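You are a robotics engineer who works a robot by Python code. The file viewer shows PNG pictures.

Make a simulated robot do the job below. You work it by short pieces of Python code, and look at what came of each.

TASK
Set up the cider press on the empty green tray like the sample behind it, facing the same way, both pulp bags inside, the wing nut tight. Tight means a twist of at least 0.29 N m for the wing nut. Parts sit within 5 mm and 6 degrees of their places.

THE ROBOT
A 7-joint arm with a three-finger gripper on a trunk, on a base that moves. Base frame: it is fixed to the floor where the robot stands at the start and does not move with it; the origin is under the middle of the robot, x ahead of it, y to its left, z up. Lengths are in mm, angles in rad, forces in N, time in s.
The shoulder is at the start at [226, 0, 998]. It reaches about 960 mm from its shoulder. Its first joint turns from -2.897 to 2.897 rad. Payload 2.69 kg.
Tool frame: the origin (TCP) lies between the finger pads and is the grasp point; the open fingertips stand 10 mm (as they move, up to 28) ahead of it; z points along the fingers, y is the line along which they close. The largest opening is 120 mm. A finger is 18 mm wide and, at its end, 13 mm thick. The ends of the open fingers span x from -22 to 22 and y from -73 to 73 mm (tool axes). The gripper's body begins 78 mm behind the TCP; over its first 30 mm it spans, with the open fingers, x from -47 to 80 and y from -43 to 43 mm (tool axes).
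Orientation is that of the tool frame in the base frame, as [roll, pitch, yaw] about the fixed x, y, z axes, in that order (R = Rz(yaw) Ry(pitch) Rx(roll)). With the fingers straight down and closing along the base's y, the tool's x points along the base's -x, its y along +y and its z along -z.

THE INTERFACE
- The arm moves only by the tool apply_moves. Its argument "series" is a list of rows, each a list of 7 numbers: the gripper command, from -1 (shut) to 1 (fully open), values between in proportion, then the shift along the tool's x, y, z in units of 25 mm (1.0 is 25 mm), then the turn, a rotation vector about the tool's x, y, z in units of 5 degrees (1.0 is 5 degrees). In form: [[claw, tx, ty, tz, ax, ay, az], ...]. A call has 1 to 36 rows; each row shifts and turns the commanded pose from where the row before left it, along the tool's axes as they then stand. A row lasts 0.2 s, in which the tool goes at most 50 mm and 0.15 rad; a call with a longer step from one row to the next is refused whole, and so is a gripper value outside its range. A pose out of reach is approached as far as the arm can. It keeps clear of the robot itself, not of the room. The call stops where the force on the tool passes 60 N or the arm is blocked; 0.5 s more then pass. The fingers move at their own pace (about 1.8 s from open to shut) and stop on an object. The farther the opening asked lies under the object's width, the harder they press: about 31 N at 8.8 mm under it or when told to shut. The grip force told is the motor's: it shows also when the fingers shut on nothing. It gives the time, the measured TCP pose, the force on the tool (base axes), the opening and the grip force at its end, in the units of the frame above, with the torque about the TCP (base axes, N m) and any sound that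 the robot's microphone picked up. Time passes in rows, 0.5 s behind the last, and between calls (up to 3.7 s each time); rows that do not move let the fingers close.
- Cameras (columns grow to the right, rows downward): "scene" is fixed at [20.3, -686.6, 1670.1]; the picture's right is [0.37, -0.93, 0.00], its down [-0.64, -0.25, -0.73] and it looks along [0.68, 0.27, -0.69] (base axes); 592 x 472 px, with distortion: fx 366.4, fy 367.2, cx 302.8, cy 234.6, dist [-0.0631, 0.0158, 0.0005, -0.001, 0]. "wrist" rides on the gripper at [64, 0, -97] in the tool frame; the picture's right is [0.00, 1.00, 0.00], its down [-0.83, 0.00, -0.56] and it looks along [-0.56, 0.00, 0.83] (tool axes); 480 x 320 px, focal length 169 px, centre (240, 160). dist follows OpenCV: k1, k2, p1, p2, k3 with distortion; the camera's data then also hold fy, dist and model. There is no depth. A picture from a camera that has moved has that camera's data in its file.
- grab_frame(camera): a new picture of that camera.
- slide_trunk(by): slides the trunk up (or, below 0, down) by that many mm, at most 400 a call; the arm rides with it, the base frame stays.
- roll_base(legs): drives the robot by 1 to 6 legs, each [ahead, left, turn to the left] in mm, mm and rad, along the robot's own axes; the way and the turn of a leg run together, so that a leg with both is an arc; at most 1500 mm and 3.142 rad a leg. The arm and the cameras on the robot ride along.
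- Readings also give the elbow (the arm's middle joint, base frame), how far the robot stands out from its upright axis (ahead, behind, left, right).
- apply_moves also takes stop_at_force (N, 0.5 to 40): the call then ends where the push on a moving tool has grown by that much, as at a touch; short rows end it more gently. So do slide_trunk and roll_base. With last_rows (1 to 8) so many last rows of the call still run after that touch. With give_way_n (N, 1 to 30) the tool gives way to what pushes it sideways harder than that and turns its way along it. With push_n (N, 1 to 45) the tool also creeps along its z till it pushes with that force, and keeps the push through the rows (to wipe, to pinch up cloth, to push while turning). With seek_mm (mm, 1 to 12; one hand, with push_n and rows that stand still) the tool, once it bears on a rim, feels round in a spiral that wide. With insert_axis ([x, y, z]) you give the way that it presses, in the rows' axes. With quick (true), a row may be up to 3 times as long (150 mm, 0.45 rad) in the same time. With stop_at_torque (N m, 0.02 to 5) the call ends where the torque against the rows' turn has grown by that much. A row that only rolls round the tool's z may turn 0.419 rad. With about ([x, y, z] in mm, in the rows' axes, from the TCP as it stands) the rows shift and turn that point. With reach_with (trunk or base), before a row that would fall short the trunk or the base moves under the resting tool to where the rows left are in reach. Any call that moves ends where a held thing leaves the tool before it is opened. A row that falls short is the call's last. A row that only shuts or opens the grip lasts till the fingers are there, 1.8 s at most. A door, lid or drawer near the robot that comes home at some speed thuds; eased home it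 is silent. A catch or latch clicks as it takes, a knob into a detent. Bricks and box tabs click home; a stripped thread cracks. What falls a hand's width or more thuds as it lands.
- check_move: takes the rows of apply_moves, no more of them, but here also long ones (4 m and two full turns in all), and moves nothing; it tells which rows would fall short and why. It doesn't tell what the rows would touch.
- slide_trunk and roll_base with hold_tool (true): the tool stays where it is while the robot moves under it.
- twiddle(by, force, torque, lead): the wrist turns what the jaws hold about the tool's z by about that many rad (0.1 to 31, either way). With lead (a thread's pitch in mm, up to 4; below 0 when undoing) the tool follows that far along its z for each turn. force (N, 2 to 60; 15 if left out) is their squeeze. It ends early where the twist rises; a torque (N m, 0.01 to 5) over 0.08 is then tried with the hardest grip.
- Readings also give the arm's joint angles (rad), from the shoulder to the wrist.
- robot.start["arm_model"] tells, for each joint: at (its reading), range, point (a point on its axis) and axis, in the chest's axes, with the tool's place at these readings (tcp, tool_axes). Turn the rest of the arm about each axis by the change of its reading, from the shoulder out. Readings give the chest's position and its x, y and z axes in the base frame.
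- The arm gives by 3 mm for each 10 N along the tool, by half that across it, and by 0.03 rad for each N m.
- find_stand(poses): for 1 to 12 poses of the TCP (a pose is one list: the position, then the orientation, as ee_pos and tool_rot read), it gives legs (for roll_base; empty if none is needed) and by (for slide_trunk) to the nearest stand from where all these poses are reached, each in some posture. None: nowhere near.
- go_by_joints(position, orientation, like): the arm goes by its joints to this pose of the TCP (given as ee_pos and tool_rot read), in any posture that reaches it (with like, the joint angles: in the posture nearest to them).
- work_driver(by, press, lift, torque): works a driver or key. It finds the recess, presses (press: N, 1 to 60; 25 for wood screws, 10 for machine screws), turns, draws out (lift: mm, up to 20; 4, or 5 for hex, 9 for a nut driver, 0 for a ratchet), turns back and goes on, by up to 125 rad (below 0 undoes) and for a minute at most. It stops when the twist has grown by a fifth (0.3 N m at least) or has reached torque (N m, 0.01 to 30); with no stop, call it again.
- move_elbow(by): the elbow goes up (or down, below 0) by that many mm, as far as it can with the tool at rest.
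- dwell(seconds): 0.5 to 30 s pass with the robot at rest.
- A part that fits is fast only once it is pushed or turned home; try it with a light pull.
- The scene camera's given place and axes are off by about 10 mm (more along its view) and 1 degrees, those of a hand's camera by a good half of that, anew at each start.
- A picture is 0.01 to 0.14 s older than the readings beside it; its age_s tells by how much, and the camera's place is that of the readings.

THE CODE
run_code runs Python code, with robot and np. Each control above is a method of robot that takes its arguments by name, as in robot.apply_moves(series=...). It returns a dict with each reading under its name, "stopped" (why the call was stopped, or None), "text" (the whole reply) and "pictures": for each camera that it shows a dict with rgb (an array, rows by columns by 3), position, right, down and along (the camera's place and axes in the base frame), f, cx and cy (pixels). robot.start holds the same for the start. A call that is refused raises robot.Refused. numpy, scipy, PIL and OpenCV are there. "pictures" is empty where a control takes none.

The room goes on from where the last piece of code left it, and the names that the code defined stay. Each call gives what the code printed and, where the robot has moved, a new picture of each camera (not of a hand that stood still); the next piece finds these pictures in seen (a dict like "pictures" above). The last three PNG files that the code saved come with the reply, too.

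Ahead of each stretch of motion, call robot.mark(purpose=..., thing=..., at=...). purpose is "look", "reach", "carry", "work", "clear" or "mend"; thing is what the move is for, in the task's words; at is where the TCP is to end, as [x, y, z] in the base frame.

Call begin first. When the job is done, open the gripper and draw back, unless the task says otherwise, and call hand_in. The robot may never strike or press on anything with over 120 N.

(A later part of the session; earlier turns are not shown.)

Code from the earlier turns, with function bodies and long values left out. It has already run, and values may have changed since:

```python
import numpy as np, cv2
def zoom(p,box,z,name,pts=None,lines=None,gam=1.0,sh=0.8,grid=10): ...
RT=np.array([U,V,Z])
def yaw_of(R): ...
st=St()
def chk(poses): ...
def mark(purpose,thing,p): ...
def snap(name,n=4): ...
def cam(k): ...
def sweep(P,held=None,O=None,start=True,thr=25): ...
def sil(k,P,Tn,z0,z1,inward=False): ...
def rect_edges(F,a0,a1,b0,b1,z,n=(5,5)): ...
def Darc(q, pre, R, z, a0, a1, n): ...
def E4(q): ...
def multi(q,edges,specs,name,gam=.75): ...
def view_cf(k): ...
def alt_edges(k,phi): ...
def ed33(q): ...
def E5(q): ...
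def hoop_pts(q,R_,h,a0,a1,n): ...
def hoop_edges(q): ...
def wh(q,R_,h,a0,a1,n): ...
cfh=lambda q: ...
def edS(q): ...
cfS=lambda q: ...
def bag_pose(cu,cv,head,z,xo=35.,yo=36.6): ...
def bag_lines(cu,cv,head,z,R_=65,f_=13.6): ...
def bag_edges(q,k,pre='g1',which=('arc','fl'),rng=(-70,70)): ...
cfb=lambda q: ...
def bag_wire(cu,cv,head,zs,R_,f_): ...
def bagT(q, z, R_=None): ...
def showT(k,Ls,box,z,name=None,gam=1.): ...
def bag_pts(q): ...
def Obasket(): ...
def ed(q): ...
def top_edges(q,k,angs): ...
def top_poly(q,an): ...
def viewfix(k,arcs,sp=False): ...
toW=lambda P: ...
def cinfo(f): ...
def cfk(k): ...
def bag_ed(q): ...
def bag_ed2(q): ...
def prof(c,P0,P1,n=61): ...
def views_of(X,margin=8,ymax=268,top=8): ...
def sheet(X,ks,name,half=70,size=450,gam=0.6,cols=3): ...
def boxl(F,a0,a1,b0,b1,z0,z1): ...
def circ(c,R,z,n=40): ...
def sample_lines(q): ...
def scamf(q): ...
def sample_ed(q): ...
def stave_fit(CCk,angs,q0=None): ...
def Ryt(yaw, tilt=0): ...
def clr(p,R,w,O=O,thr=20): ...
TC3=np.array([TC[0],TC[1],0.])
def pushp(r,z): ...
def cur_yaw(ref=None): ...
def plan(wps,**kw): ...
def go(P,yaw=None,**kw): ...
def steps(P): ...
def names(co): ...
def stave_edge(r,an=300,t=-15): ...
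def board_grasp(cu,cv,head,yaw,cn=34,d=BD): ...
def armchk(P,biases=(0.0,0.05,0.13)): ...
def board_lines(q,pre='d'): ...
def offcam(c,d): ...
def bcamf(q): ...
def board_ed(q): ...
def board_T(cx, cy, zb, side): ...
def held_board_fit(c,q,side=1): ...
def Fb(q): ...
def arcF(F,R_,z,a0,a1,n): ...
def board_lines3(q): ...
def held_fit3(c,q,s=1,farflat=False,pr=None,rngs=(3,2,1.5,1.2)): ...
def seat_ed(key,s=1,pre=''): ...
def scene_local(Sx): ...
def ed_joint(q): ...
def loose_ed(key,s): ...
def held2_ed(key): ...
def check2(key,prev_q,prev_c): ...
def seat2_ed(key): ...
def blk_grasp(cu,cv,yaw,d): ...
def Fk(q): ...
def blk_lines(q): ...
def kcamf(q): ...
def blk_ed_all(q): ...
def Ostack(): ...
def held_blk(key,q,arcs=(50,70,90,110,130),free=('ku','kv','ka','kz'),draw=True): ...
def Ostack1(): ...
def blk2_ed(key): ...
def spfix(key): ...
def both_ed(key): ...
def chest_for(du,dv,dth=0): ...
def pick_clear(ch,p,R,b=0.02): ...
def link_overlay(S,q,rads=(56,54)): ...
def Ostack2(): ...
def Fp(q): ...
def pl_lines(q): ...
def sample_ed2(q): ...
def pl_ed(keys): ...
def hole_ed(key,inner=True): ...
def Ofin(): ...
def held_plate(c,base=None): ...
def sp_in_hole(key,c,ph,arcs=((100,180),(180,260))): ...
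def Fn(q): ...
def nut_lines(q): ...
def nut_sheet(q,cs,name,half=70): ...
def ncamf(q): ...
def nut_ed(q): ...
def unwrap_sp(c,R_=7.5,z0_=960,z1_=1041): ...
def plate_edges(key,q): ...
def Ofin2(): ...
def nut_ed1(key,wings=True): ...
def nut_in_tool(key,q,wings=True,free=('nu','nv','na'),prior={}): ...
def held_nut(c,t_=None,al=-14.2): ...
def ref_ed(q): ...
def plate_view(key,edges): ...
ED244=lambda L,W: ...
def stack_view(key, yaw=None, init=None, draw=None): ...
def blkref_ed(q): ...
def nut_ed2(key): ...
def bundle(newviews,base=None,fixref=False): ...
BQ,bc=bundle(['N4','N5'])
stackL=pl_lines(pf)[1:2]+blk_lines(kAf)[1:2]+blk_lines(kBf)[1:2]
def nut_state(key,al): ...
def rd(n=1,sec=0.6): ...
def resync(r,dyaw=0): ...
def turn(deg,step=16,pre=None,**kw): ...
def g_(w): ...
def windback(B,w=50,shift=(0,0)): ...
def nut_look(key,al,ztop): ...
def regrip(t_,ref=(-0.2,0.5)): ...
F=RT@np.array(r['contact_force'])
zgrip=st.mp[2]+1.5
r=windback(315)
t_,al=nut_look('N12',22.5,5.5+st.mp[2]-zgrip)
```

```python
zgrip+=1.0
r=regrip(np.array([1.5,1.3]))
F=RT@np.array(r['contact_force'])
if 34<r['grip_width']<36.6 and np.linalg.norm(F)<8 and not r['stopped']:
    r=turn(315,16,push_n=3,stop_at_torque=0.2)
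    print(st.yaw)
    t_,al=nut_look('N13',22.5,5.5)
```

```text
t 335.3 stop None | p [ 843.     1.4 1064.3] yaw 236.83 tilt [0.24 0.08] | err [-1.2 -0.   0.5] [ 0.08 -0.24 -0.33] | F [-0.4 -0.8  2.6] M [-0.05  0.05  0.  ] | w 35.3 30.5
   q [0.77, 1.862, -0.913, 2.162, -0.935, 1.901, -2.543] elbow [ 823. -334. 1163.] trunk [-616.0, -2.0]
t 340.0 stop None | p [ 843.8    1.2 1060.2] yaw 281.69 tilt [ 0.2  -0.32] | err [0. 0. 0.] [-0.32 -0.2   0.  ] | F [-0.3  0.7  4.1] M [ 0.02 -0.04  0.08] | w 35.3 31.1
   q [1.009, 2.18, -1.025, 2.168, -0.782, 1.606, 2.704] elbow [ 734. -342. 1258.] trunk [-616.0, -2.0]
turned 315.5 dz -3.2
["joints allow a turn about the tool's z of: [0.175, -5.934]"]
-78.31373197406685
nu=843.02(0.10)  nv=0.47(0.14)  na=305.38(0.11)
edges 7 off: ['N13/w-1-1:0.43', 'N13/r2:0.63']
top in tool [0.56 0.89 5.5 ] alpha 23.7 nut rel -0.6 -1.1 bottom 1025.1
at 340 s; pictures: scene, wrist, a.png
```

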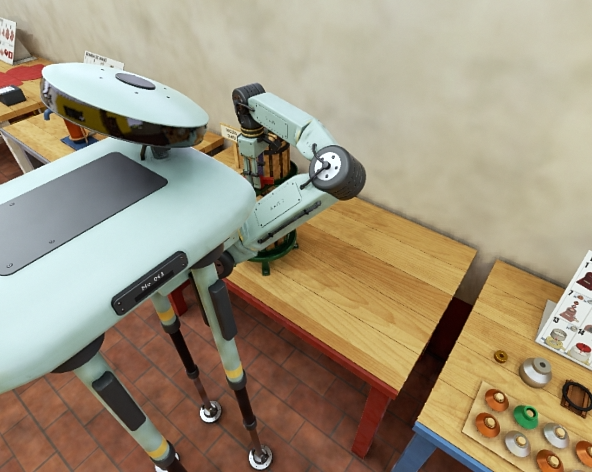

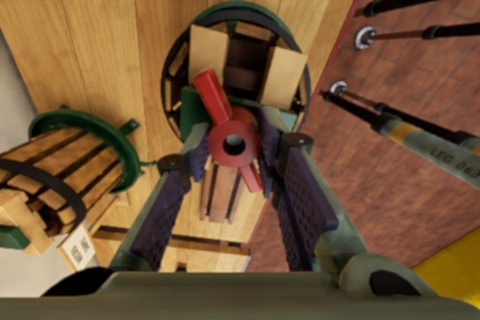

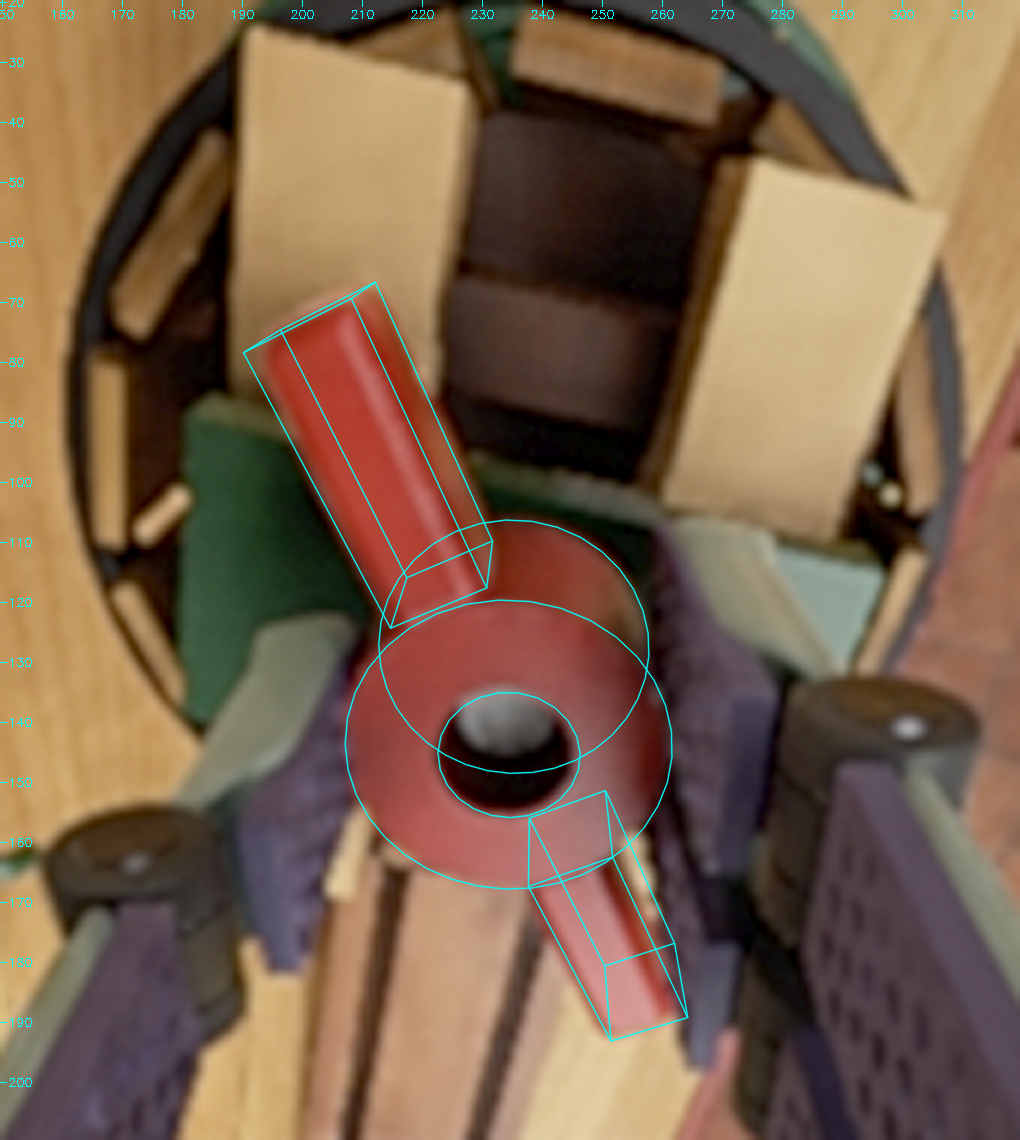

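```python
zgrip=st.mp[2]+0.5
mark('work','wing nut',[st.p[0],st.p[1],zgrip])
r=windback(225)
t_,al=nut_look('N14',-22.5,5.5+st.mp[2]-zgrip)
print(st.yaw)
d=st.R.T@(TC3-st.mp); print('spindle in tool',d[:2].round(2))
tt=(np.array(t_[:2])+d[:2]+np.array([-0.2,0.5]))/2
if abs(al+22.5)<4 and np.linalg.norm(tt)<4:
    r=regrip(tt)
    F=RT@np.array(r['contact_force'])
    if 34<r['grip_width']<36.6 and np.linalg.norm(F)<8 and not r['stopped']:
        r=turn(225,14,push_n=3,stop_at_torque=0.2)
        print(st.yaw)
        t_,al=nut_look('N15',-22.5,5.5)
```

```text
t 343.7 stop None | p [ 843.4    1.3 1090.8] yaw 146.99 tilt [0.17 0.07] | err [0. 0. 0.] [ 0.07 -0.17  0.  ] | F [0.  0.6 0.2] M [ 0.03 -0.    0.04] | w 50.2 0.1
   q [0.778, 1.922, -0.885, 2.101, -0.887, 1.915, -1.002] elbow [ 814. -333. 1181.] trunk [-616.0, -3.0]
nu=843.50(0.09)  nv=2.98(0.11)  na=124.09(0.15)
edges 7 off: ['N14/w-1-1:-1.45']
top in tool [ 0.92  1.36 35.58] alpha -22.9 nut rel -0.2 1.4 bottom 1025.6
146.98779455279168
spindle in tool [-0.04  0.36]
t 345.4 stop None | p [ 844.4    2.7 1059.3] yaw 146.69 tilt [0.18 0.16] | err [ 1.1  0.7 -1.8] [ 0.16 -0.18 -0.3 ] | F [ 0.9  1.6 -0.8] M [-0.    0.04  0.02] | w 35.3 27.1
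   q [0.794, 1.883, -0.935, 2.171, -0.932, 1.864, -0.991] elbow [ 815. -339. 1171.] trunk [-616.0, -3.0]
t 349.5 stop None | p [ 843.5    2.5 1056.6] yaw 281.50 tilt [ 0.11 -0.11] | err [0. 0. 0.] [-0.11 -0.11  0.  ] | F [0.9 4.5 2.8] M [-0.02  0.05  0.07] | w 35.3 31.7
   q [1.011, 2.182, -1.033, 2.176, -0.782, 1.59, 2.705] elbow [ 735. -343. 1261.] trunk [-616.0, -3.0]
turned 225.5 dz -3.5
["joints allow a turn about the tool's z of: [0.175, -5.934]"]
-78.49831904971074
nu=843.34(0.06)  nv=1.68(0.11)  na=257.84(0.10)
edges 7 off: []
top in tool [0.77 0.35 5.5 ] alpha -23.7 nut rel -0.3 0.1 bottom 1021.5
at 349 s; pictures: scene, wrist, a.png
```

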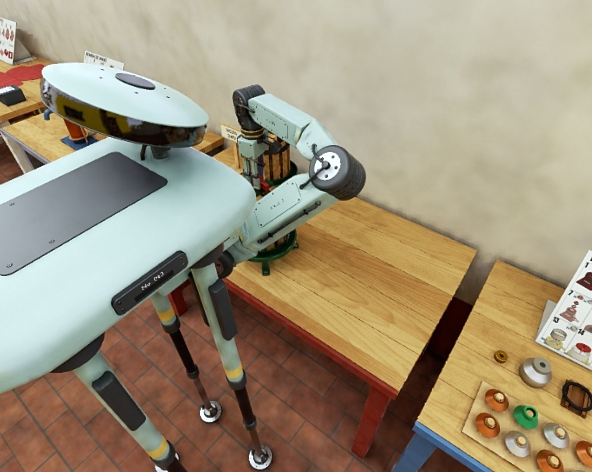

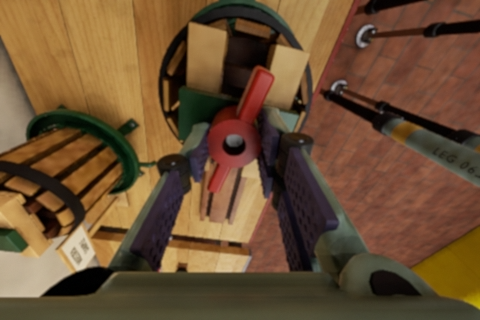

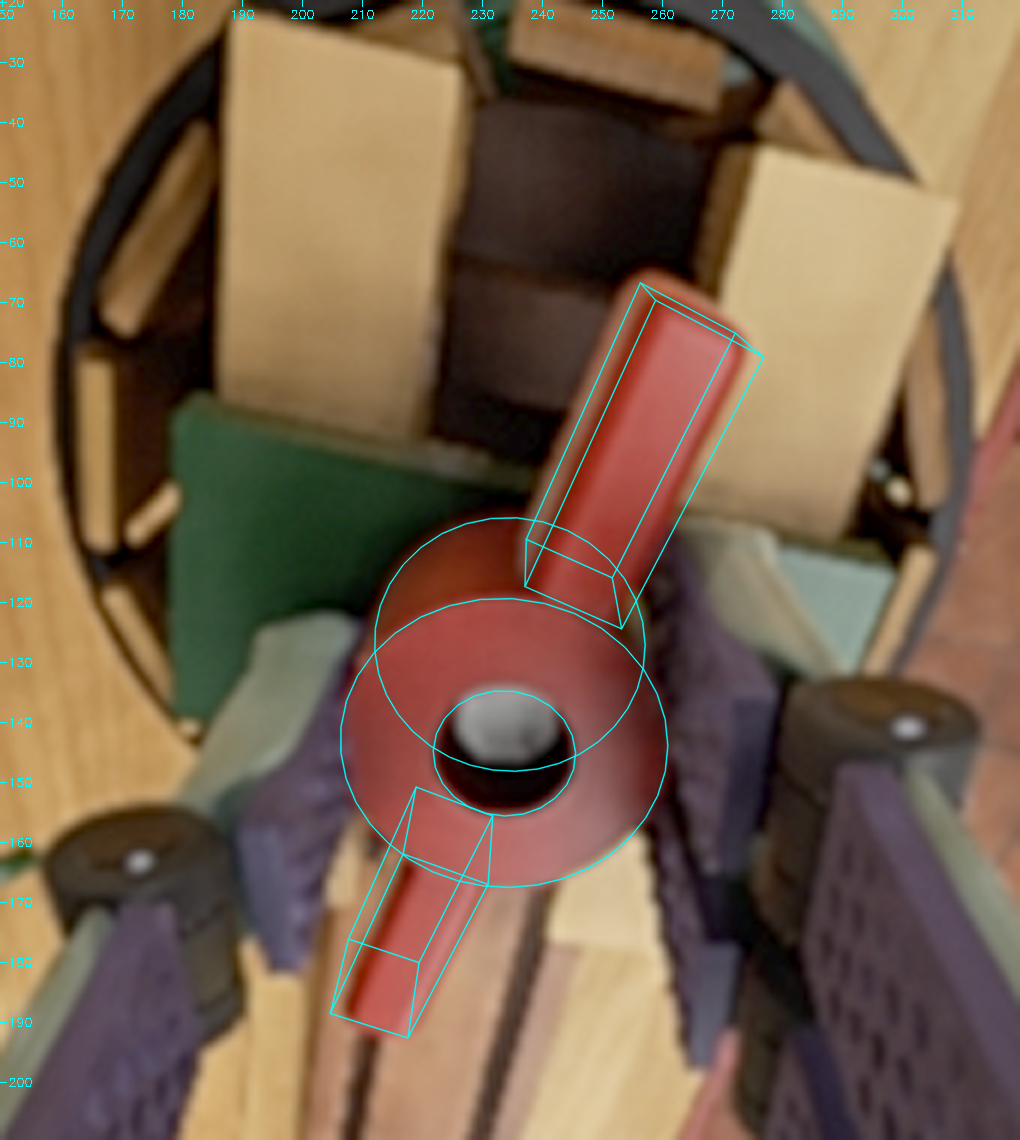

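```python
zgrip=st.mp[2]+1.5
mark('work','wing nut',[st.p[0],st.p[1],zgrip])
r=windback(315)
t_,al=nut_look('N16',22.5,5.5+st.mp[2]-zgrip)
print(st.yaw)
d=st.R.T@(TC3-st.mp); print('spindle in tool',d[:2].round(2))
```

```text
t 354.0 stop None | p [ 844.1    1.  1086.3] yaw 237.01 tilt [0.08 0.18] | err [0. 0. 0.] [ 0.18 -0.08  0.  ] | F [ 0.5 -0.1  0.3] M [-0.04  0.01  0.  ] | w 50.1 0.0
   q [0.773, 1.902, -0.887, 2.112, -0.897, 1.918, -2.566] elbow [ 817. -330. 1177.] trunk [-616.0, -3.0]
nu=843.16(0.07)  nv=1.46(0.12)  na=258.82(0.14)
edges 7 off: ['N16/w1-1:0.41', 'N16/w-11:-0.98', 'N16/r1:0.44']
top in tool [ 0.25  0.99 33.73] alpha 21.8 nut rel -0.5 -0.1 bottom 1023.0
237.0087178888183
spindle in tool [-0.22  0.65]
at 354 s; pictures: scene, wrist, a.png
```

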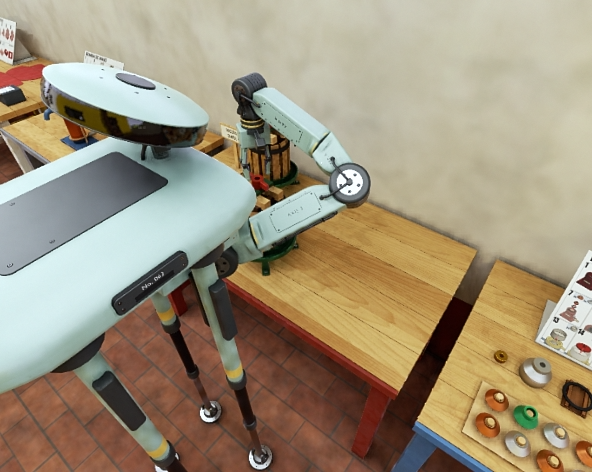

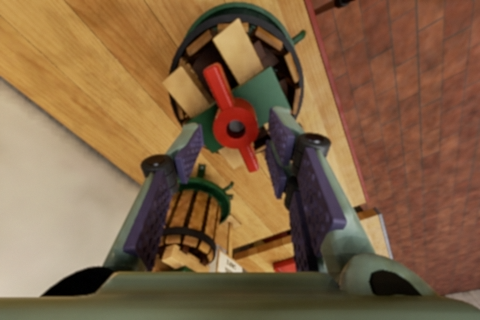

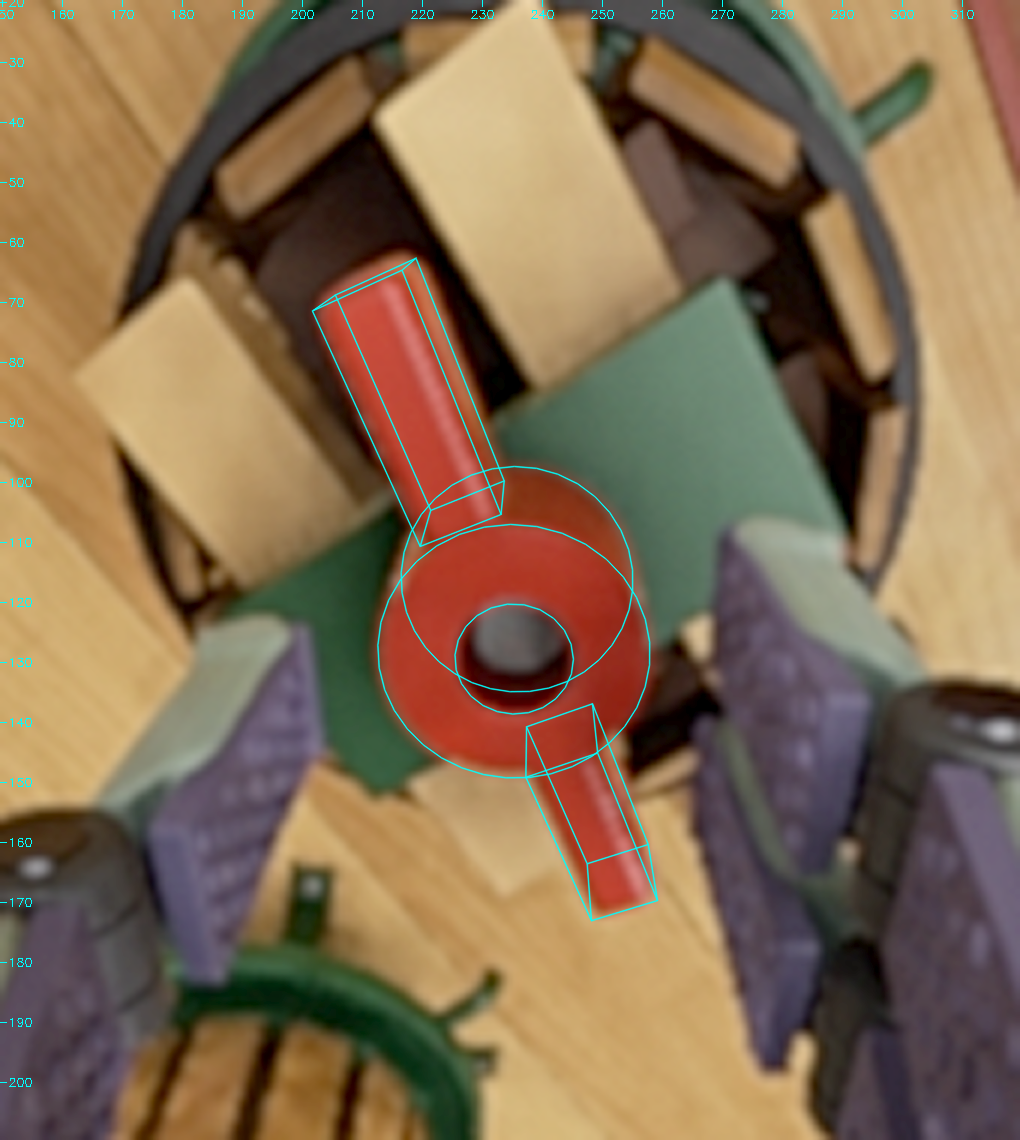

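```python
def turn2(angs,**kw):
    rows=[[-1,0,0,0,0,0,float(a_/5)] for a_ in angs]
    y0=st.yaw; z0_=st.last['ee_pos'][2]; q7=st.last['joint angles'][6]
    r=robot.apply_moves(series=rows,**kw)
    resync(r,-np.degrees(r['joint angles'][6]-q7))
    print('turned',round(y0-st.yaw,1),'dz',round(r['ee_pos'][2]-z0_,1),'yaw',round(st.yaw,1))
    return r
zgrip+=0.7
r=regrip(np.array([0.2,0.9]))
F=RT@np.array(r['contact_force'])
if 34<r['grip_width']<36.6 and np.linalg.norm(F)<8 and not r['stopped']:
    r=turn2([4]+[8]*7+[5]*28,push_n=3,stop_at_torque=0.2)
    print(r['text'])
    t_,al=nut_look('N17',22.5,5.5)
```

```text
t 355.8 stop None | p [ 843.2    1.5 1059.6] yaw 236.70 tilt [0.21 0.17] | err [-0.4  0.5  0.5] [ 0.17 -0.21 -0.31] | F [ 1.3 -0.3 -0.4] M [ 0.01  0.01 -0.01] | w 35.4 30.5
   q [0.778, 1.864, -0.925, 2.173, -0.939, 1.885, -2.545] elbow [ 815. -336. 1162.] trunk [-616.0, -3.0]
t 358.3 stop stopped in row 11: the torque grew by the amount asked; the commanded pose is now the measured one | p [ 843.4    1.5 1059.3] yaw 173.22 tilt [ 0.23 -0.11] | err [0. 0. 0.] [-0.11 -0.23 -0.  ] | F [ 1.2 -0.7  0.6] M [-0.16  0.06 -0.22] | w 35.4 31.6
   q [0.942, 2.089, -1.005, 2.173, -0.834, 1.676, -1.611] elbow [ 761. -344. 1233.] trunk [-616.0, -2.0]
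   >> stopped in row 11: the torque grew by the amount asked; the commanded pose is now the measured one
turned 63.8 dz -0.5 yaw 173.2
time: 358.3
ee_pos: [813.5, -219.3, 1059.3]
tool_rot: [-3.141, 0.004, 2.757]
contact_force: [1.0, -1.0, 0.6]
moment: [-0.14, 0.1, -0.22]
grip_width: 35.4
grip_force: 31.6
joint angles: [0.942, 2.089, -1.005, 2.173, -0.834, 1.676, -1.611]
elbow: [644.3, -531.6, 1232.9]
joints allow a turn about the tool's z of: [4.538, -1.571]
trunk travel left (down, up): [-616.0, -2.0]
robot x, y, heading: [293.9, -193.5, -0.274]
stands out: [555.0, 306.0, 306.0, 306.0]
chest position: [416.1, -229.6, 1039.2]
chest axes: [[0.9621, -0.2728, 0.0001], [0.2728, 0.9621, 0.0], [0.0, 0.0001, 1.0]]
stopped in row 11: the torque grew by the amount asked; the commanded pose is now the measured one
nu=842.05(0.12)  nv=2.26(0.06)  na=196.31(0.10)
edges 7 off: ['N17/r1:0.73', 'N17/r2:0.81']
top in tool [1.44 0.57 5.49] alpha 23.1 nut rel -1.6 0.7 bottom 1024.2
at 358 s; pictures: scene, wrist, a.png
```

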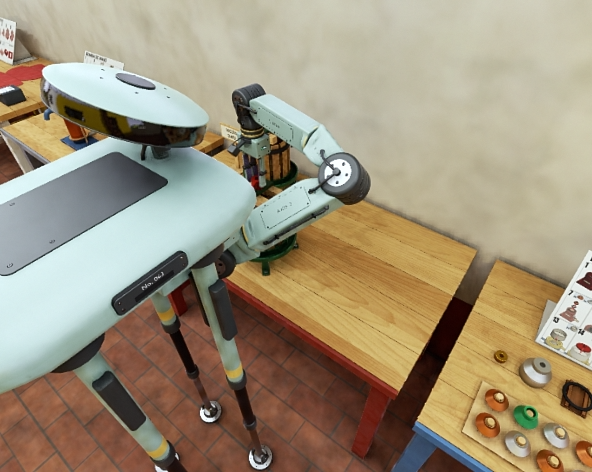

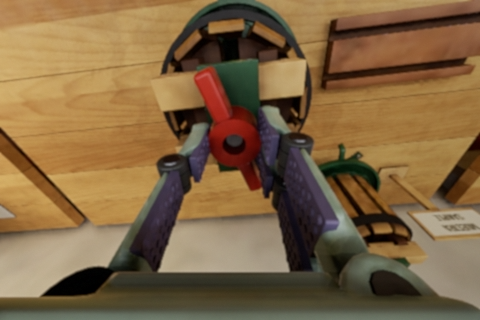

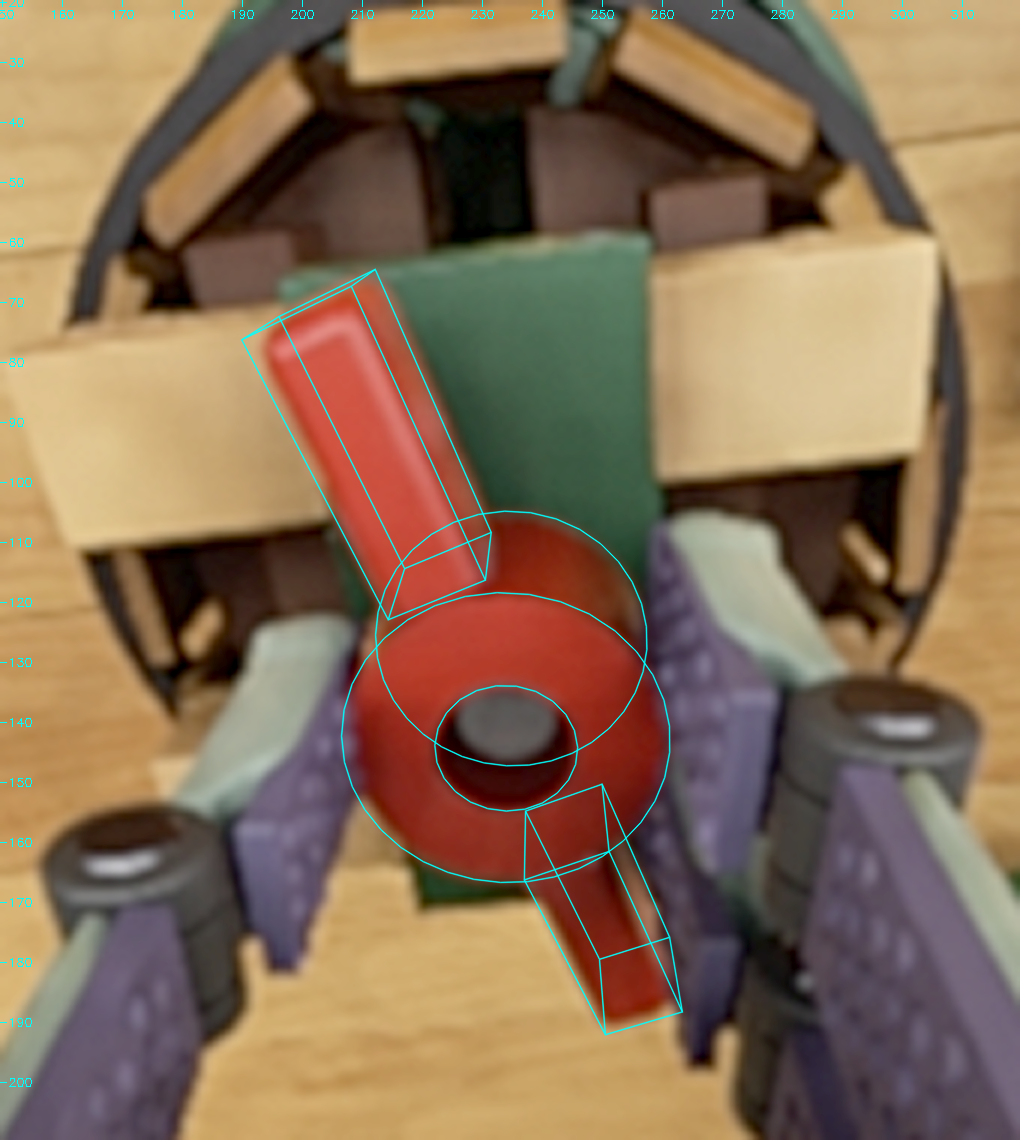

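```python
r=rd(2)
def nudge(deg,n=3):
    rows=[[-1,0,0,0,0,0,float(deg/n/5)]]*n+[[-1,0,0,0,0,0,0]]*2
    y0=st.yaw
    r=robot.apply_moves(series=rows)
    resync(r,-deg); print('turned',round(y0-st.yaw,2),'yaw',round(st.yaw,2),'tool_rot',r['tool_rot'])
    return r
mark('work','wing nut',st.p)
r=nudge(1.5)
```

```text
meanF [[-0.13, 0.51, 0.24], [-0.18, 0.26, -0.28]] M [[0.073, -0.001, -0.16], [0.065, 0.028, -0.1]] w 35.4 z 1059.3
t 360.6 stop None | p [ 843.1    2.1 1059.1] yaw 172.58 tilt [ 0.18 -0.13] | err [0. 0. 0.] [-0.13 -0.18 -0.  ] | F [-0.5  0.9 -6.5] M [0.06 0.03 0.25] | w 35.4 30.5
   q [0.888, 2.016, -0.984, 2.173, -0.871, 1.742, -1.539] elbow [ 782. -346. 1212.] trunk [-616.0, -2.0]
   >> mean force: [-1.65, 0.29, -6.39]
turned 0.64 yaw 172.58 tool_rot [-3.14, 0.002, 2.747]
at 361 s; pictures: scene, wrist
```

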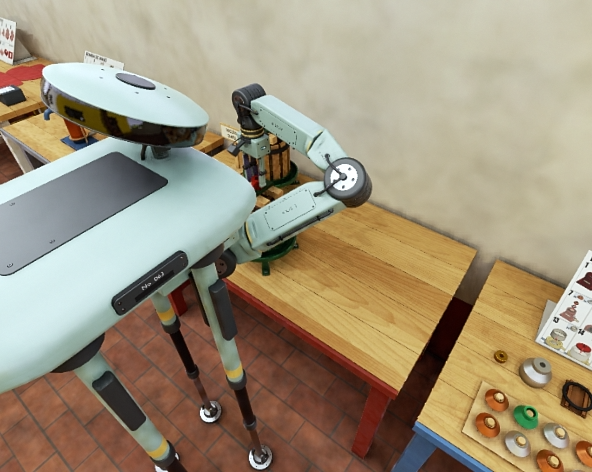

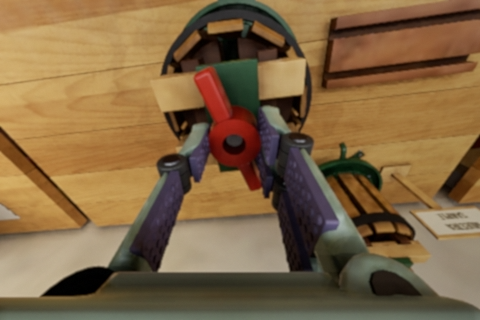

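```python
def nudge(deg,n=3,dz=0):
    rows=[[-1,0,0,float(dz/n/25),0,0,float(deg/n/5)]]*n+[[-1,0,0,0,0,0,0]]*2
    y0=st.yaw
    r=robot.apply_moves(series=rows)
    resync(r,-deg); print('turned',round(y0-st.yaw,2),'yaw',round(st.yaw,2),'tool_rot',r['tool_rot'])
    return r
r=nudge(1.0,dz=1.5)
r=rd(3,0.5)
```

```text
t 362.2 stop None | p [ 843.2    1.9 1059. ] yaw 171.69 tilt [ 0.21 -0.1 ] | err [0. 0. 0.] [-0.1  -0.21 -0.  ] | F [-1.1  0.7 -2. ] M [ 0.1  -0.08  0.22] | w 35.4 31.2
   q [0.89, 2.019, -0.984, 2.173, -0.869, 1.738, -1.527] elbow [ 780. -345. 1213.] trunk [-616.0, -2.0]
   >> mean force: [-0.36, 0.04, -0.45]
turned 0.89 yaw 171.69 tool_rot [-3.14, 0.004, 2.731]
meanF [[-0.64, -0.01, -2.69], [-0.63, -0.13, -2.58], [-1.08, -0.47, -2.62]] M [[-0.233, 0.134, 0.21], [-0.247, 0.109, 0.11], [-0.127, 0.162, 0.11]] w 35.4 z 1059.4
at 364 s; pictures: scene, wrist
```

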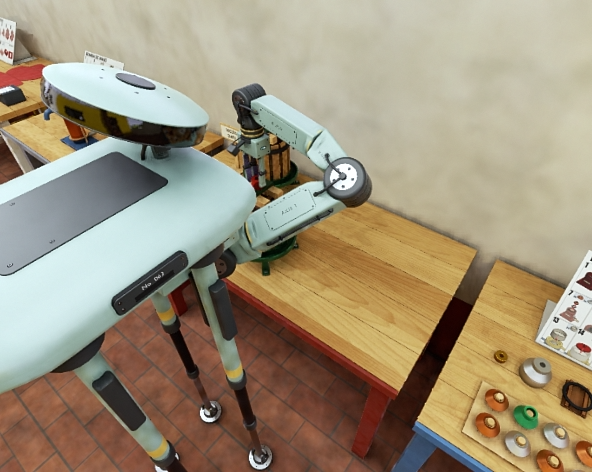

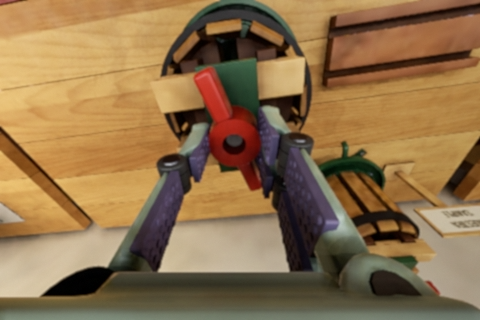

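```python
r=nudge(6,n=4)
snap('N18',8)
q_,cs_=bundle(['N18'],base=BQ,fixref=True); c=cs_['N18']
zoom(c,(140,20,330,200),5,'a.png',lines=stackL,gam=0.7)
```

```text
t 365.0 stop None | p [ 843.4    1.9 1059.4] yaw 166.30 tilt [ 0.18 -0.16] | err [0. 0. 0.] [-0.16 -0.18 -0.  ] | F [-0.5 -1.4 -2.7] M [0.06 0.03 0.55] | w 35.4 31.3
   q [0.867, 1.99, -0.976, 2.171, -0.883, 1.768, -1.41] elbow [ 791. -341. 1203.] trunk [-616.0, -2.0]
   >> mean force: [-0.67, -0.35, -2.66]
turned 5.39 yaw 166.3 tool_rot [-3.14, 0.004, 2.637]
N18x=1.67(0.07)  N18y=-1.06(0.10)  N18z=-1.36(0.20)  N18r=0.26(0.08)
edges 6 off: []
at 365 s; pictures: scene, wrist, a.png
```

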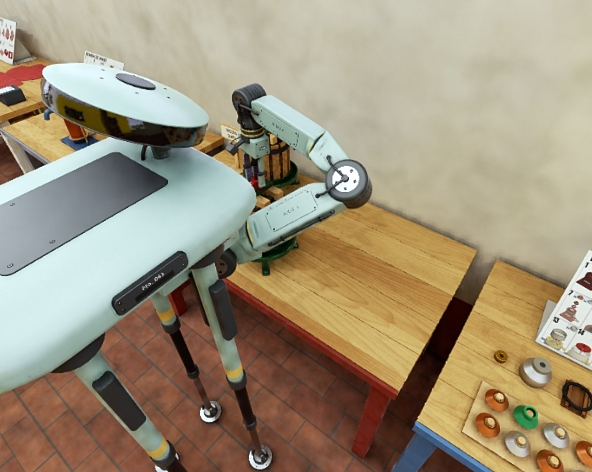

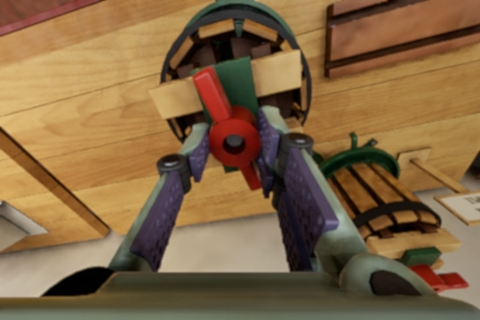

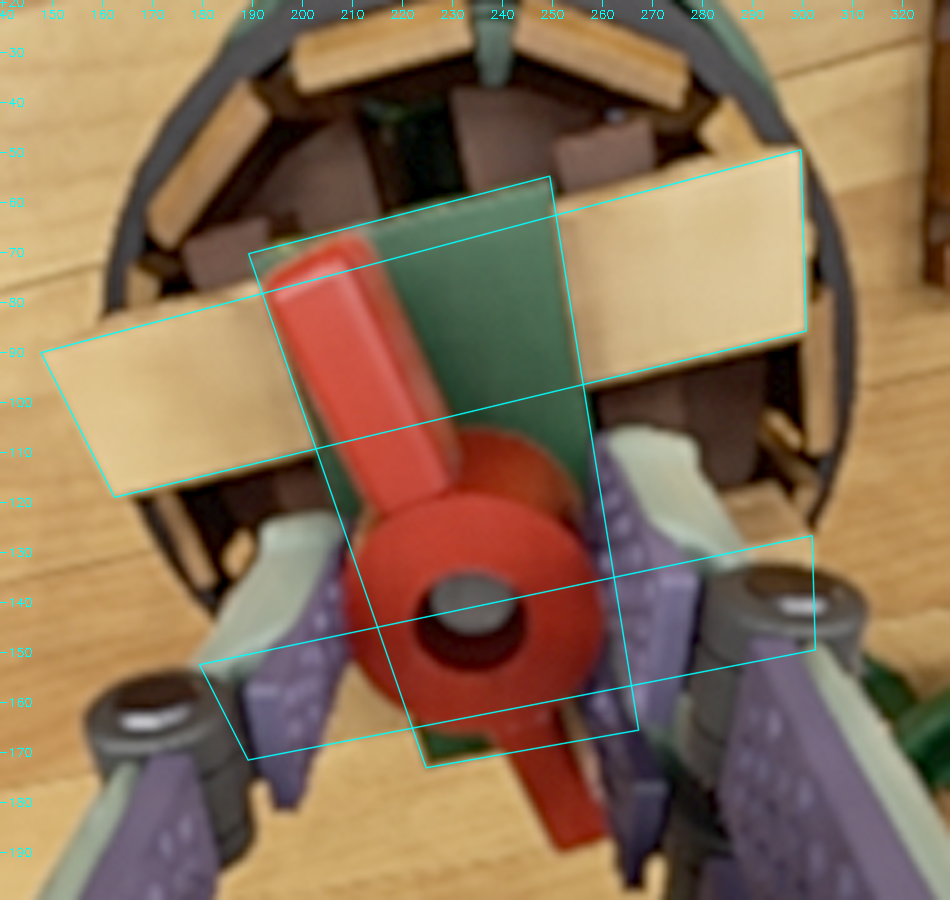

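```python
r=rd(2,0.5)
t_,al=nut_look('N19',23,7.0)
```

```text
meanF [[-0.85, -0.16, -3.04], [-0.85, -0.44, -2.4]] M [[-0.163, 0.142, 0.45], [-0.207, 0.151, 0.39]] w 35.4 z 1059.4
nu=842.41(0.12)  nv=3.08(0.06)  na=189.70(0.10)
edges 7 off: ['N19/r1:0.54', 'N19/r2:0.51']
top in tool [0.9  0.48 7.  ] alpha 23.6 nut rel -1.3 1.5 bottom 1022.7
at 366 s; pictures: scene, wrist, a.png
```

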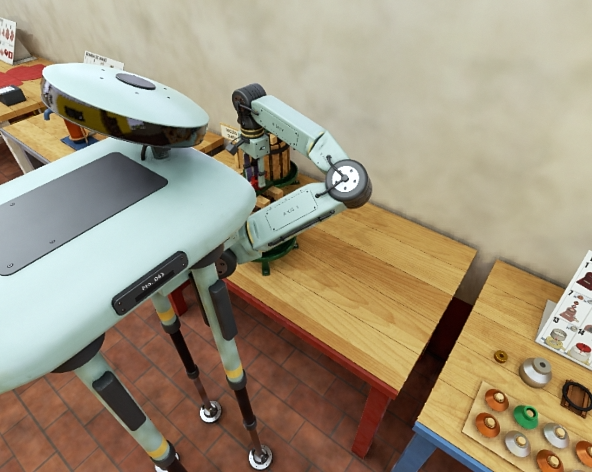

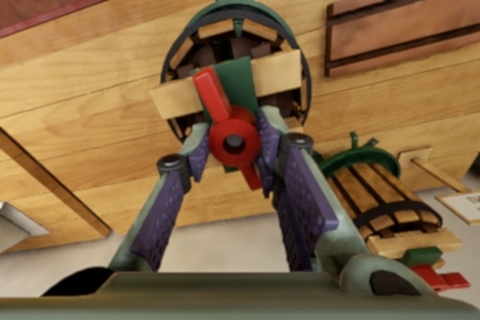

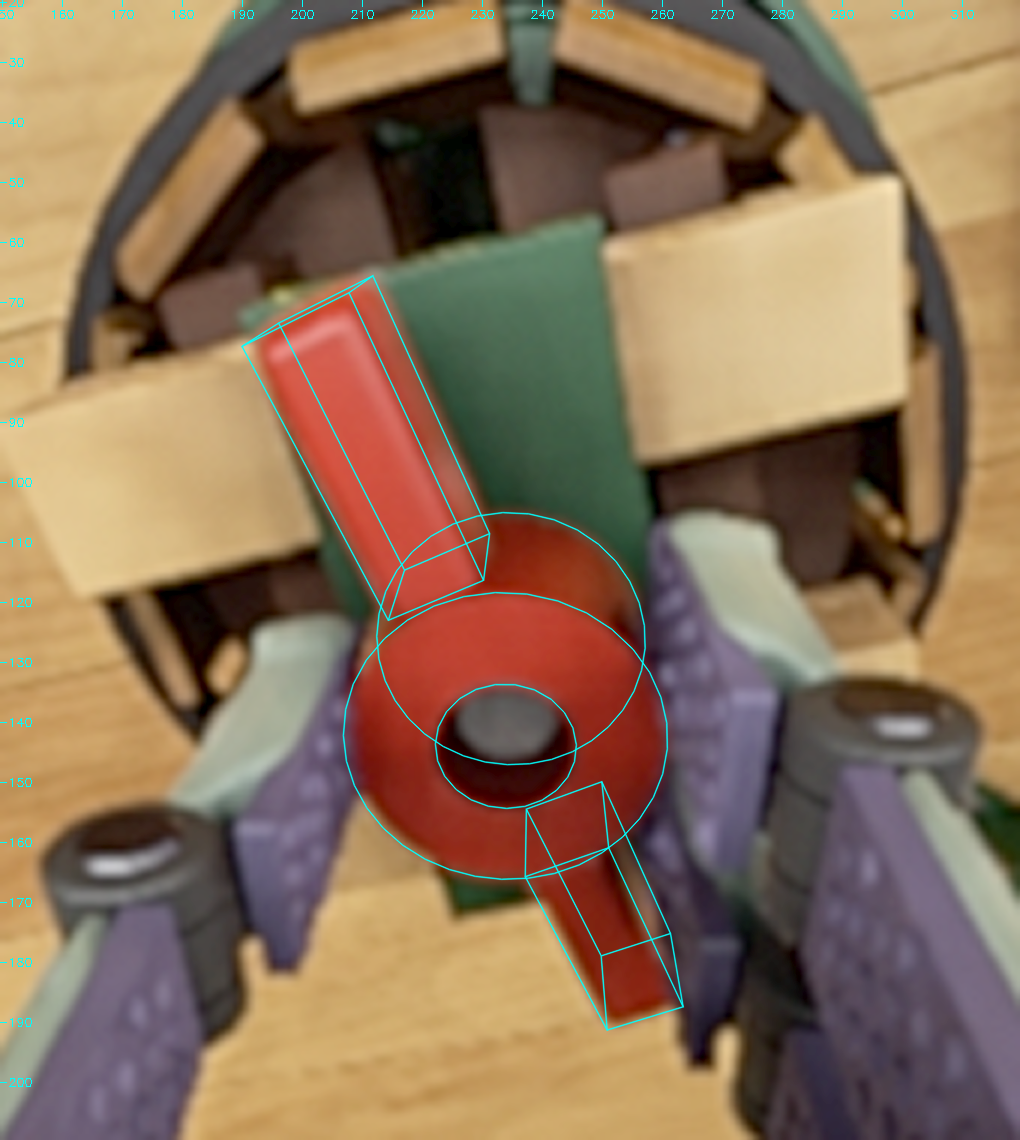

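```python
p0=st.p.copy()
for end,yw in (((720,-10,1150),185),((700,-20,1130),190),((740,-60,1150),200)):
    P=plan([((p0[0],p0[1],p0[2]+55),st.yaw,56),(end,yw,70)],rad=25,step=25)
    P=[(p0.copy(),st.R.copy(),52)]+P
    print(end,len(P))
    try:
        print(chk(P))
    except Exception as e: print('err',e)
```

```text
(720, -10, 1150) 10
every row is in reach
{'stopped': None, 'text': 'every row is in reach', 'every row is in reach': '', 'pictures': {}}
(700, -20, 1130) 10
every row is in reach
{'stopped': None, 'text': 'every row is in reach', 'every row is in reach': '', 'pictures': {}}
(740, -60, 1150) 9
every row is in reach
{'stopped': None, 'text': 'every row is in reach', 'every row is in reach': '', 'pictures': {}}
at 366 s; pictures: scene, wrist
```

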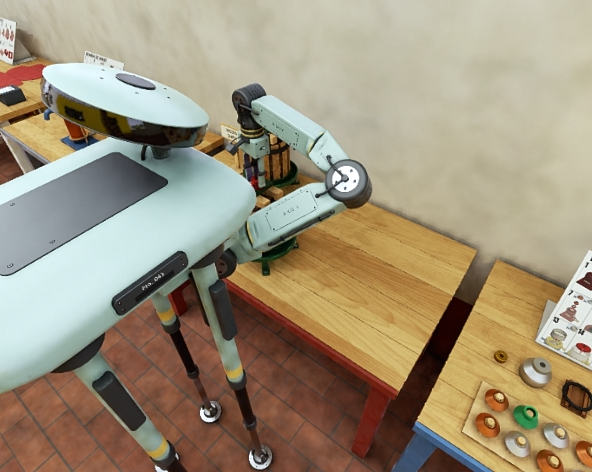

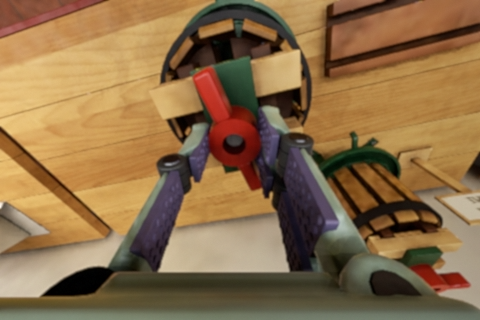

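```python
p0=st.p.copy(); end=(715,-10,1140)
P=plan([((p0[0],p0[1],p0[2]+65),st.yaw,60),(end,182,110)],rad=25,step=28)
P=[(p,R,max(w,52)) for p,R,w in P]
P=[(p0.copy(),st.R.copy(),52)]+P
for p,R,w in P: print(p.round(0),round(yaw_of(R),1),round(w))
armchk(P)
try: sweep(P,None,Ofin2())
except Exception as e: print(e)
chk(P)
```

```text
[ 843.    2. 1059.] 166.3 52
[ 843.    2. 1073.] 166.3 52
[ 843.    2. 1099.] 166.3 52
[ 833.    1. 1123.] 167.6 61
[ 807.   -1. 1129.] 170.7 74
[ 781.   -4. 1132.] 173.9 84
[ 755.   -6. 1135.] 177.2 95
[ 728.   -9. 1138.] 180.4 105
[ 715.  -10. 1140.] 182.0 110
bias 0.0 {'spindle': 170, 'basket': 136, 'sample': 357, 'rack': 349, 'blocks': 130} q [ 0.55  1.88 -0.52  2.21 -0.57  2.08 -1.07] elbow [ 853. -277. 1174.] err 0.0
bias 0.05 {'spindle': 175, 'basket': 142, 'sample': 357, 'rack': 349, 'blocks': 136} q [ 0.6   1.91 -0.53  2.21 -0.56  2.05 -1.12] elbow [ 842. -289. 1183.] err 0.0
bias 0.13 {'spindle': 189, 'basket': 157, 'sample': 357, 'rack': 349, 'blocks': 150} q [ 0.67  1.95 -0.54  2.21 -0.56  2.01 -1.2 ] elbow [ 823. -305. 1197.] err 0.0
clearance {'spindle': (17.3, 1), 'blk1': (22.4, 1), 'blk2': (22.4, 1), 'plate': (11.4, 1)}
every row is in reach
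at 366 s; pictures: scene, wrist
```

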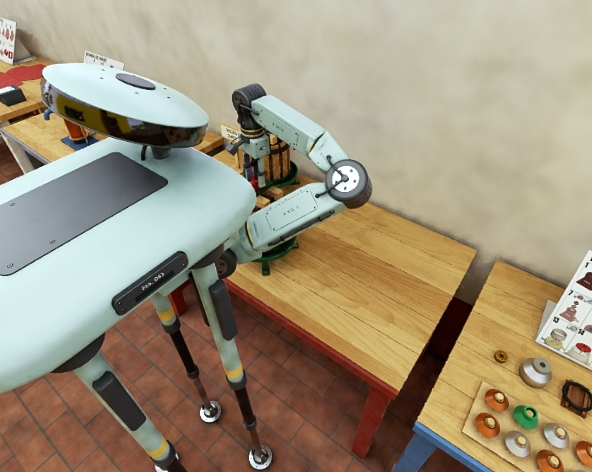

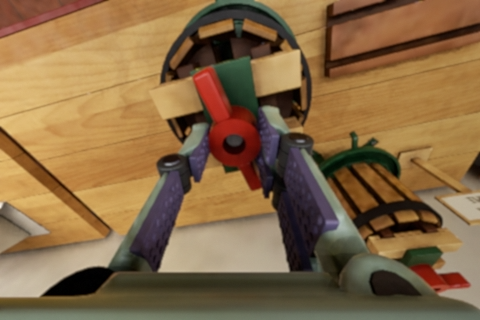

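```python
mark('clear','wing nut',end)
r=go(P)
snap('E1',12); c=cam('E1')
zoom(c,(160,90,330,275),6,'a.png',gam=0.8)
zoom(c,(160,90,330,275),6,'b.png',lines=stackL,gam=0.8)
zoom(c,(0,0,480,320),2,'c.png',gam=0.9)
```

```text
t 369.1 stop None | p [ 713.8   -5.2 1140.3] yaw 180.81 tilt [ 0.11 -0.06] | err [-1.2  4.8  0.3] [-0.06 -0.11 -1.19] | F [-0.4  0.1  0.4] M [-0.03 -0.02  0.  ] | w 110.4 0.1
   q [0.873, 2.072, -0.572, 2.213, -0.524, 1.88, -1.37] elbow [ 767. -336. 1237.] trunk [-616.0, -2.0]
at 369 s; pictures: scene, wrist, a.png, b.png, c.png
```

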